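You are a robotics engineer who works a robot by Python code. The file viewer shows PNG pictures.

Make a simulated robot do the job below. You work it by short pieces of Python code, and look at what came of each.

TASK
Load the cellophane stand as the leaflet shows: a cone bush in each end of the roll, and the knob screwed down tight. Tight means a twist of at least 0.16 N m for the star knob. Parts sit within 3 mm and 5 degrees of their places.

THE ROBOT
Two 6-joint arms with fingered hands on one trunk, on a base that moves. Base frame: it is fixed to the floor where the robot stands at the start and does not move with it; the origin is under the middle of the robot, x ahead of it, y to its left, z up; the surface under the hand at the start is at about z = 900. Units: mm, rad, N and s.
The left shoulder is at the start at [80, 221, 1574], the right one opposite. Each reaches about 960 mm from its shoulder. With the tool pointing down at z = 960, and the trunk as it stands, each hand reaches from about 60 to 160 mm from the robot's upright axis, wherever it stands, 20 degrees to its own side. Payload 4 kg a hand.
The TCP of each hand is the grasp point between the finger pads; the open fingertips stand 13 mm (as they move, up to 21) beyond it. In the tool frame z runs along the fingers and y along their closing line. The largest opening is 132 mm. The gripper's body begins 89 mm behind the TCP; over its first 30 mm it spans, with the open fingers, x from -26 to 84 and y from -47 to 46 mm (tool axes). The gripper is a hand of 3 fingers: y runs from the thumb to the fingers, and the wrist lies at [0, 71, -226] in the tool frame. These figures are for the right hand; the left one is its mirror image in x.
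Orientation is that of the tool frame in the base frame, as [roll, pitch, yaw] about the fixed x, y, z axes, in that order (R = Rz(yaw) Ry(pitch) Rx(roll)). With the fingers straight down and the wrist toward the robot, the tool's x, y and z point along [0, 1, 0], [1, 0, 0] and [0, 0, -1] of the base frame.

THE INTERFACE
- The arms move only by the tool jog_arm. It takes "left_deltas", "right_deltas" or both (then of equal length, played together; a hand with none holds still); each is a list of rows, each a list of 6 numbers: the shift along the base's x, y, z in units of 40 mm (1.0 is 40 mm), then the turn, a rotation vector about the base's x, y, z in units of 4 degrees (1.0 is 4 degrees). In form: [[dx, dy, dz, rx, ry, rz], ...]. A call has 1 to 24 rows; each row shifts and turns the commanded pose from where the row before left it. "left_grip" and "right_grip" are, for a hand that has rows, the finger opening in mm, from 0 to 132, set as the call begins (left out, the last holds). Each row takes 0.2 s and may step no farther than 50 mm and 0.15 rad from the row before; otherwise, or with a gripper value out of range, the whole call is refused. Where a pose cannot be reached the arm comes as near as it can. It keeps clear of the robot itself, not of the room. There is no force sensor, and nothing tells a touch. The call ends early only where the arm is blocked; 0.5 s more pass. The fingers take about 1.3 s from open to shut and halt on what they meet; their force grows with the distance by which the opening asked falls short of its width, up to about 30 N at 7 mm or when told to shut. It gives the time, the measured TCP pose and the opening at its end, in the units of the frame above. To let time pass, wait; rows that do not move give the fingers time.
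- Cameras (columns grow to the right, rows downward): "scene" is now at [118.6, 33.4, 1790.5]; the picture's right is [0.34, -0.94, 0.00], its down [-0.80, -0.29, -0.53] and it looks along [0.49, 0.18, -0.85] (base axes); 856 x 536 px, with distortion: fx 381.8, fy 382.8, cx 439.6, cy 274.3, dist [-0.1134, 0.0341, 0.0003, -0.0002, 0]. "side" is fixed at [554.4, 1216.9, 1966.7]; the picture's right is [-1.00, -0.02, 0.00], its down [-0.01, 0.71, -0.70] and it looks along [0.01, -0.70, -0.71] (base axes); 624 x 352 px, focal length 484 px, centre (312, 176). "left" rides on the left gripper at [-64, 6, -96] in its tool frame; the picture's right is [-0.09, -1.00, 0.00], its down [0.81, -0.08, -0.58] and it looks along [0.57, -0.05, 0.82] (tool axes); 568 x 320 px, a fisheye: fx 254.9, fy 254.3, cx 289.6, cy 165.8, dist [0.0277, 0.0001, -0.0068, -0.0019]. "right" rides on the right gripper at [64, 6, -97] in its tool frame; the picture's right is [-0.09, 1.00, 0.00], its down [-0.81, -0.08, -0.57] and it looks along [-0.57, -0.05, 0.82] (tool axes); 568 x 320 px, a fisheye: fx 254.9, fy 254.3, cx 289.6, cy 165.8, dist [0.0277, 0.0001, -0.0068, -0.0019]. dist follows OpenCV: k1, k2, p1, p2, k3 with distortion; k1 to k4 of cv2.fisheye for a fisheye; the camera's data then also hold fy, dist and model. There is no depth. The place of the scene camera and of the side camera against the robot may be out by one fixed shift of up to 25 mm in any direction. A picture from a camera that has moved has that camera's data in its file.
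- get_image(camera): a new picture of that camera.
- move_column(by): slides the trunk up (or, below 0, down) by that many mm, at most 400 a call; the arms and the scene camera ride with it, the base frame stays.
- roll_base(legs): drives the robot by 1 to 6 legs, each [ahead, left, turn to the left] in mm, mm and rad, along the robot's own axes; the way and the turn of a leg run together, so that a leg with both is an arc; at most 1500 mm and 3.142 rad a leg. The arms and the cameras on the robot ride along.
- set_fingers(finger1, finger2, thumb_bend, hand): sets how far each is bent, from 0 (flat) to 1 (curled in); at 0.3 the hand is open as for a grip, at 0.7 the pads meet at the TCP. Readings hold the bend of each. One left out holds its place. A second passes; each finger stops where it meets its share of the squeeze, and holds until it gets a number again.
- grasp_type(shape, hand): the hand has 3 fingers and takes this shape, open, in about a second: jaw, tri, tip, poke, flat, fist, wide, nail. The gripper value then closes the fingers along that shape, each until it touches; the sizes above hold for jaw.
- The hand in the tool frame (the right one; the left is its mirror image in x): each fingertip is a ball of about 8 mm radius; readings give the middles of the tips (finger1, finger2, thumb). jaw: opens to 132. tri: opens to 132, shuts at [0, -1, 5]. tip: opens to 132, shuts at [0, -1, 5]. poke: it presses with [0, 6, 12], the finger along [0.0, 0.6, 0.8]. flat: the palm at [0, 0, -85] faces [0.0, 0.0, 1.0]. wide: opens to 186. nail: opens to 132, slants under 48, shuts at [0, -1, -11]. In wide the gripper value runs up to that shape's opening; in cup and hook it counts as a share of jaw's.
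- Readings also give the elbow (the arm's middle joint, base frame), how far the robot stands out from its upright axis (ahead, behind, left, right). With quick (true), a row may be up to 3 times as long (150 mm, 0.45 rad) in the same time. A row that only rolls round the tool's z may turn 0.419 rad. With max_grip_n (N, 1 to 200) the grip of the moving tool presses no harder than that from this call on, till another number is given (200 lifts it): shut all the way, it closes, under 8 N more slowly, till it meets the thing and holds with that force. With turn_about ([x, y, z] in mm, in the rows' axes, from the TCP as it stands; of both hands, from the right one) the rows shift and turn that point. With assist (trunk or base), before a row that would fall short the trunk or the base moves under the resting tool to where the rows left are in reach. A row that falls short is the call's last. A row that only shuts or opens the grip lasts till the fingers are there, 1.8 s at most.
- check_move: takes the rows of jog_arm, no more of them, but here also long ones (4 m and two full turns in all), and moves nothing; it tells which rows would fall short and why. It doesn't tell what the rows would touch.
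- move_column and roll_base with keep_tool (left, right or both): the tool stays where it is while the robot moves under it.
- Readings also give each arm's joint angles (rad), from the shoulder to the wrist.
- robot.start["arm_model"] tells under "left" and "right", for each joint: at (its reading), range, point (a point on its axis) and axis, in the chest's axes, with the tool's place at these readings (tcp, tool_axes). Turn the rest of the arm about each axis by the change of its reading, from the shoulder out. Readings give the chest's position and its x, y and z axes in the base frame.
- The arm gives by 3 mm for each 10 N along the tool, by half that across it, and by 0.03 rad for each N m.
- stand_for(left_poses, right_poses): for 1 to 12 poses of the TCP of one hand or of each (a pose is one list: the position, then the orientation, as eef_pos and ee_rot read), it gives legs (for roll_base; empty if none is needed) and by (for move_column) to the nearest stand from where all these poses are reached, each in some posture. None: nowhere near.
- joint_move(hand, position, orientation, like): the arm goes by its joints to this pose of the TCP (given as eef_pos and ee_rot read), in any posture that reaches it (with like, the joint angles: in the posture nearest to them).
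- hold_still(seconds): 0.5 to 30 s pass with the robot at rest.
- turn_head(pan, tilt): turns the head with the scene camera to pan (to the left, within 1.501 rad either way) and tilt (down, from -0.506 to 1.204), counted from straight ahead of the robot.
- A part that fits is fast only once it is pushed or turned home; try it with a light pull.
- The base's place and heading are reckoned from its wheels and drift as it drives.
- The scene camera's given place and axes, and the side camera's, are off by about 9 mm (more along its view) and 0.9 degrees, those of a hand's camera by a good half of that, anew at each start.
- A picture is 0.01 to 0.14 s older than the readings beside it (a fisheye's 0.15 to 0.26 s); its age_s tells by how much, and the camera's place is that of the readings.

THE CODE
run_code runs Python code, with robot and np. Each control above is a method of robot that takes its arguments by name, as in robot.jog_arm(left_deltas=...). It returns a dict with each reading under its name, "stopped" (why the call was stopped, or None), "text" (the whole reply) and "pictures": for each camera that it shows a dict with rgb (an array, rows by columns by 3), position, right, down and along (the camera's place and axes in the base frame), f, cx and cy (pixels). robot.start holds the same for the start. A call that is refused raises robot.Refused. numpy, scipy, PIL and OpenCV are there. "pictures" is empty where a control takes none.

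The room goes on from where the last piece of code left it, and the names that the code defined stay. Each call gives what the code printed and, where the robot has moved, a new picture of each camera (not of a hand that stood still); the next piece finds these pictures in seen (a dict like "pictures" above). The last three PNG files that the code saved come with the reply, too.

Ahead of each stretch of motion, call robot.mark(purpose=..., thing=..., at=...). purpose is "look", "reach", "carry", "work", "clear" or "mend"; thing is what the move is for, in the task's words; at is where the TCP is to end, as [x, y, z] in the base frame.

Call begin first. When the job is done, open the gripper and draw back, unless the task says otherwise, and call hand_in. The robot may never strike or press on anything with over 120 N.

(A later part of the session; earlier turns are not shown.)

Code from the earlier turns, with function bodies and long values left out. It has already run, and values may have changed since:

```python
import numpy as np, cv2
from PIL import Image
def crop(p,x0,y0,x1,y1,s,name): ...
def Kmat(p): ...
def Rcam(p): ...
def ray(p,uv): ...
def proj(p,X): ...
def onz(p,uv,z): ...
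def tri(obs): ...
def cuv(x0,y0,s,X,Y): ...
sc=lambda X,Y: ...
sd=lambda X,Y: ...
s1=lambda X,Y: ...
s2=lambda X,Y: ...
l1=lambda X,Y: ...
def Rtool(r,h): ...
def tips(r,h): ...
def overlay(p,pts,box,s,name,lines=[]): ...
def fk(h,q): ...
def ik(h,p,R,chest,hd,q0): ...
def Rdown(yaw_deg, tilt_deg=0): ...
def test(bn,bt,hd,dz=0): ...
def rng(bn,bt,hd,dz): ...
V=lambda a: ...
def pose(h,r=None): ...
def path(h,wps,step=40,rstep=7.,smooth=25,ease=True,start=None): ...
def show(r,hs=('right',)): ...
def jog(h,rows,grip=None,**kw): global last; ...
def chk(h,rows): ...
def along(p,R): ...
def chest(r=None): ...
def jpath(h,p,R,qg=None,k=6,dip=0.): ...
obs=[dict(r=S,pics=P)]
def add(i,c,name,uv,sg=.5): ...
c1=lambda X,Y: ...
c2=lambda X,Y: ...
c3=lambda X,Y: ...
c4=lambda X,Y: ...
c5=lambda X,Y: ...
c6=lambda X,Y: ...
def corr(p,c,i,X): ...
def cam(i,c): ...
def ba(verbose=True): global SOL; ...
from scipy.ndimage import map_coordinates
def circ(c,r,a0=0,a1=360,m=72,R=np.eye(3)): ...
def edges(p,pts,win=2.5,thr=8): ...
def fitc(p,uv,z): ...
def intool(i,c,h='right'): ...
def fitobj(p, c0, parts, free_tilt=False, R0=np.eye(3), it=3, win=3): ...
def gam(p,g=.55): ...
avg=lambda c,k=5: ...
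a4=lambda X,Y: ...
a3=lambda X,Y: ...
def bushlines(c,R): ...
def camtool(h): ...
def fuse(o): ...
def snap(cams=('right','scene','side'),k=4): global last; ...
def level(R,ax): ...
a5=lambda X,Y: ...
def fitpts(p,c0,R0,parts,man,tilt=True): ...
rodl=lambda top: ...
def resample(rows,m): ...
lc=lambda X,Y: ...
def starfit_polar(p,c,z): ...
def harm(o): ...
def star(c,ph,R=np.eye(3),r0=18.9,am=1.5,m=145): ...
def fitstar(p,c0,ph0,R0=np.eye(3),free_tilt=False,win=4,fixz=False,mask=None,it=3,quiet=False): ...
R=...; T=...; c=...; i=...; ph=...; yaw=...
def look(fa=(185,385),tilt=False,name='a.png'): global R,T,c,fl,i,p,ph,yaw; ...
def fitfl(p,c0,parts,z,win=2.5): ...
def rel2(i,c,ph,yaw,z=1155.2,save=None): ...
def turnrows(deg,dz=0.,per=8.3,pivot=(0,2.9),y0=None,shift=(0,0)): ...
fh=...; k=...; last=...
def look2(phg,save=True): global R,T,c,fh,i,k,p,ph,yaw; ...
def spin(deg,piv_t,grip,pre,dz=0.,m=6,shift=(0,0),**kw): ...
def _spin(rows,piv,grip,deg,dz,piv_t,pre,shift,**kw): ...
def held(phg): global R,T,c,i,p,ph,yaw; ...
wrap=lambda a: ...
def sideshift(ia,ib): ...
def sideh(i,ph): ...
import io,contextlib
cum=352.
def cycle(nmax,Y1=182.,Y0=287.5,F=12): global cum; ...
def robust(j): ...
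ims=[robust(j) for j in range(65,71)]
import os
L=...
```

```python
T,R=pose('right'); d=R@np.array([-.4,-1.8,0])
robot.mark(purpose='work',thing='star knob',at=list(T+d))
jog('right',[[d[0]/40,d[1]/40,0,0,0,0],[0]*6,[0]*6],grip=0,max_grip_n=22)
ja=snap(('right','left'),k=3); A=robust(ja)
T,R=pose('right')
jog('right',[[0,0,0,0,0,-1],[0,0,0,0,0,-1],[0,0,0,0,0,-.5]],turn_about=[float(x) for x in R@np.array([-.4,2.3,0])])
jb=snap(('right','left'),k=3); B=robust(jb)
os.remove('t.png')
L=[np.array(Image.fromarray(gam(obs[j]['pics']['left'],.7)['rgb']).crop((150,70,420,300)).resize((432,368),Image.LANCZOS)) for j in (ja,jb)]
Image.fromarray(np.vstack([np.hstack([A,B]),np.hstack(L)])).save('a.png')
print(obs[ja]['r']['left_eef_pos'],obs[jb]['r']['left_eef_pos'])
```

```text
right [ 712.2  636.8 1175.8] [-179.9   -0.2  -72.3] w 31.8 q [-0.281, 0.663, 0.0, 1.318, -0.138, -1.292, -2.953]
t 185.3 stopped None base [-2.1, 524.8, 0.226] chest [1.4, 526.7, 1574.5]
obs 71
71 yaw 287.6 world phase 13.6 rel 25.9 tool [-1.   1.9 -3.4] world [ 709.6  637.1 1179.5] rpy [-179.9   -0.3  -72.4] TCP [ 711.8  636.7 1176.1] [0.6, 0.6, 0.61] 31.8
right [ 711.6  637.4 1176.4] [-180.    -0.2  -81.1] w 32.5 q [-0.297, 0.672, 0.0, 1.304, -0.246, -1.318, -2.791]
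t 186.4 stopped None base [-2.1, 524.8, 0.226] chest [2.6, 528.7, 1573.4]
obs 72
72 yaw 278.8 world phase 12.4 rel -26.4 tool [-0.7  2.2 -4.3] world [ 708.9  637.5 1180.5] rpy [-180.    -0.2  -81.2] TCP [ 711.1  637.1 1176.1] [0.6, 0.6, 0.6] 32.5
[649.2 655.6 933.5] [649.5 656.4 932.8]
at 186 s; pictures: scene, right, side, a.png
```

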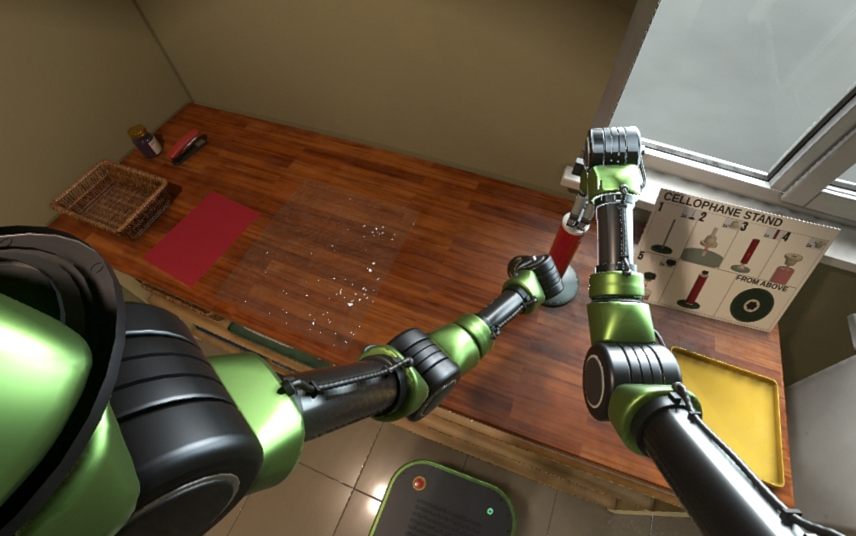

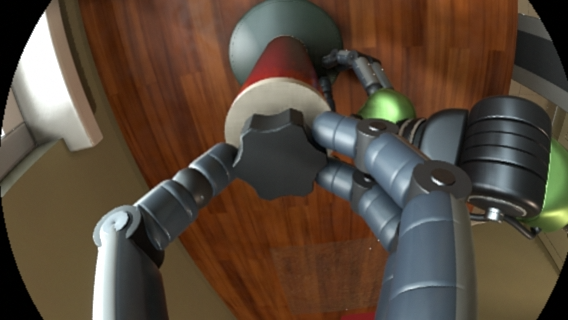

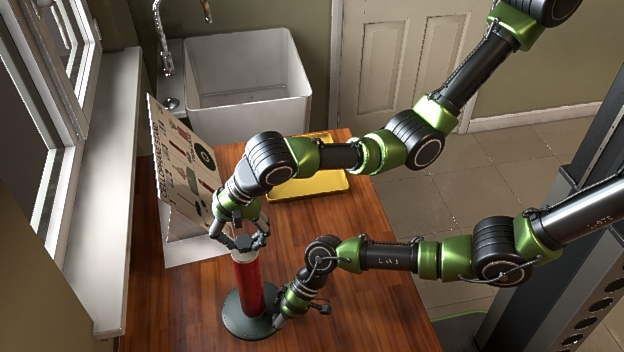

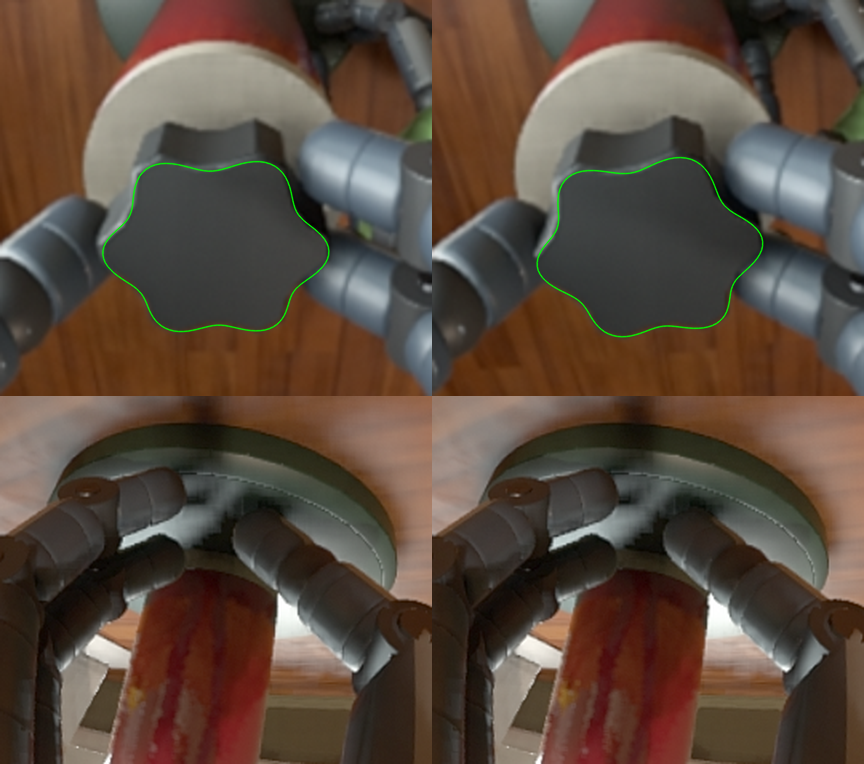

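```python
T,R=pose('right'); Tl,Rl=pose('left')
endR=T+[-130,-110,95]; endL=Tl+[-125,70,95]
robot.mark(purpose='clear',thing='star knob and stand',at=list(endR))
jog('right',[[0]*6],grip=66)
rr=path('right',[(T+[0,0,60],None),(endR,Rdown(262))],step=32,smooth=14)
rl=path('left',[(Tl+[-12,4,30],None),(endL,None)],step=28,smooth=10)
m=max(len(rr),len(rl)); rr=resample(rr,m); rl=resample(rl,m)
r=robot.check_move(left_deltas=rl,right_deltas=rr); print(r['text'][:100])
if 'every row' in r['text']:
    last=robot.jog_arm(left_deltas=rl[:2],right_deltas=rr[:2]) if False else None
    last=robot.jog_arm(left_deltas=rl,right_deltas=rr,left_grip=50); show(last,('right','left'))
    i=snap(('right','left','scene','side'),k=3)
    crop(cam(i,'side'),205,220,305,350,7,'a.png')
    crop(gam(cam(i,'left'),.75),170,70,400,320,4,'b.png')
    crop(cam(i,'scene'),505,195,625,315,8,'c.png')
```

```text
right [ 712.1  636.8 1177.6] [-179.9   -0.2  -82.5] w 65.9 q [-0.298, 0.674, 0.0, 1.3, -0.262, -1.321, -2.77]
t 187.7 stopped None base [-2.1, 524.8, 0.226] chest [1.5, 528.5, 1574.3]
every row is in reach
left fingertips at the last pose, as now bent (base frame): [[511.0, 715.0, 10
right [ 582.4  525.3 1269.2] [180.   -0.1 -97.9] w 65.9 q [-0.264, 0.443, 0.0, 2.032, -0.407, -1.854, -2.758]
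left [ 525.4  727.1 1024.8] [172.3 -24.8 -15.3] w 51.4 q [-0.346, 0.04, 0.0, 1.745, -0.515, -1.311, -1.58]
t 190.5 stopped None base [-2.1, 524.8, 0.226] chest [0.8, 527.4, 1573.3]
obs 73
at 191 s; pictures: scene, right, left, side, a.png, b.png, c.png
```

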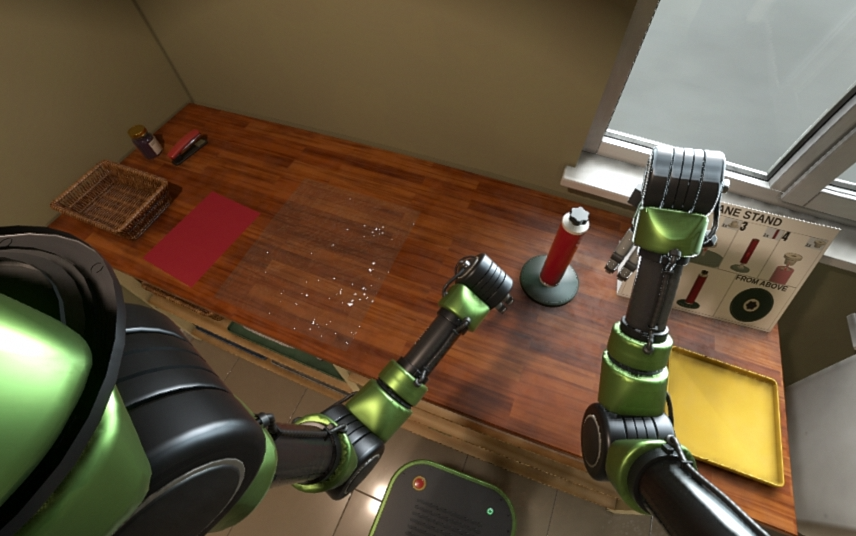

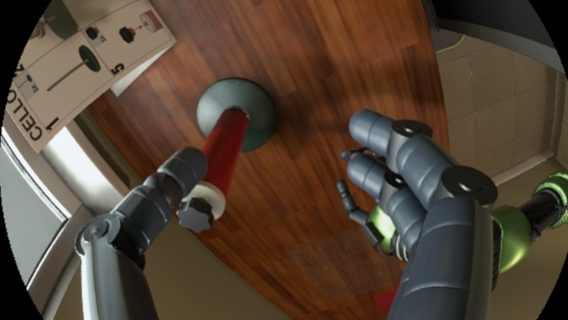

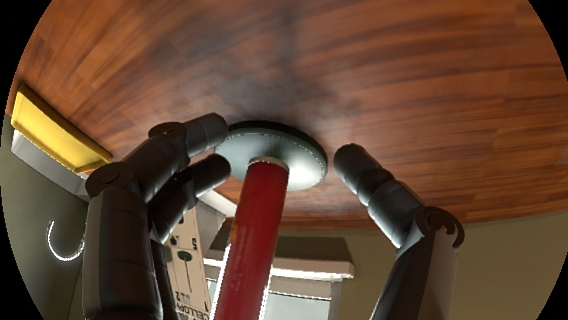

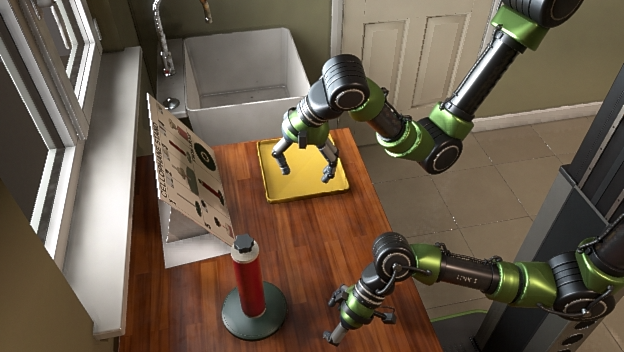

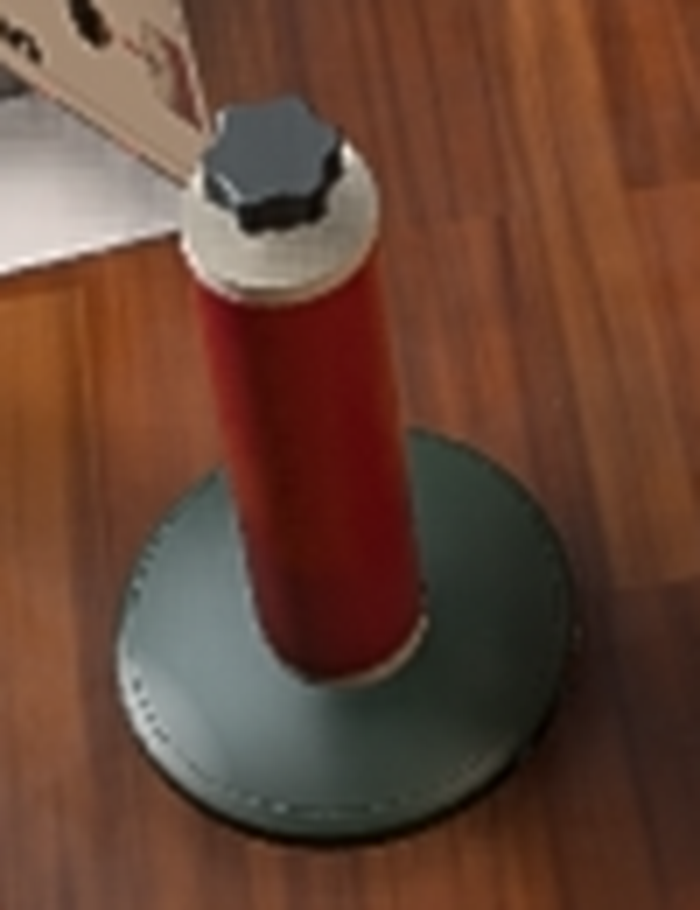

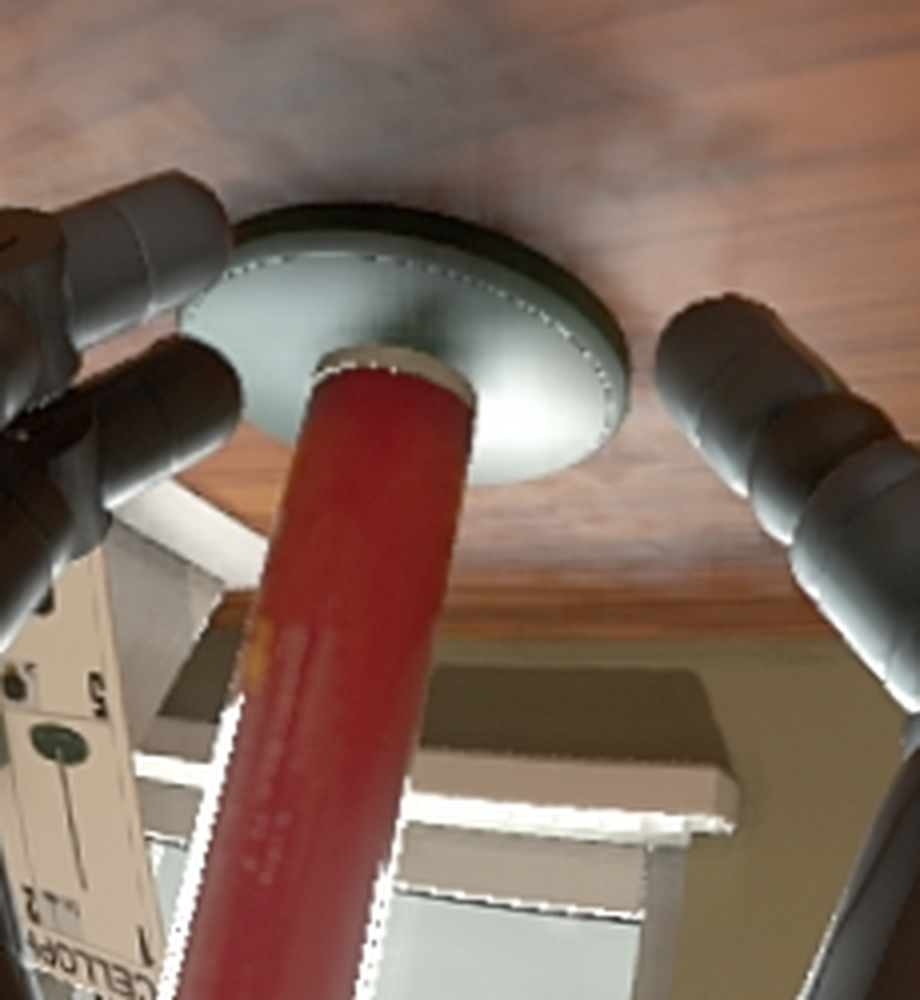

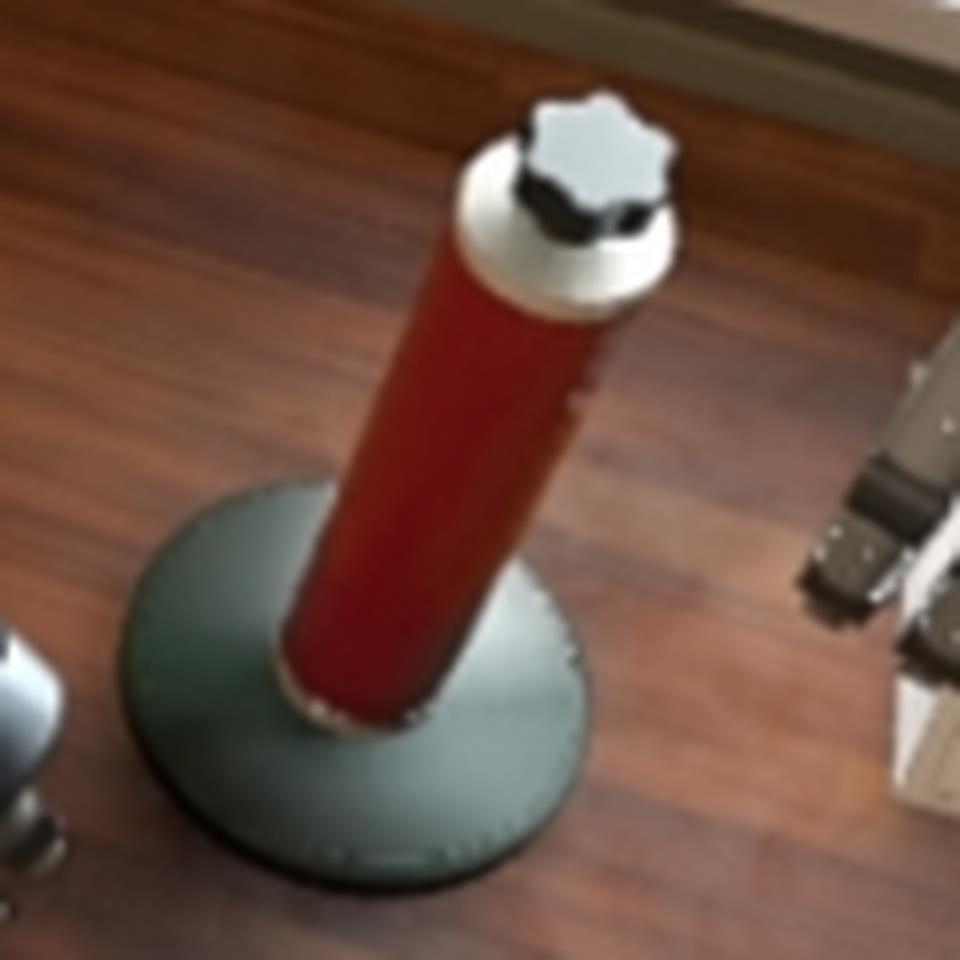

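Request:
hand_in()

```text
Handed in.
```

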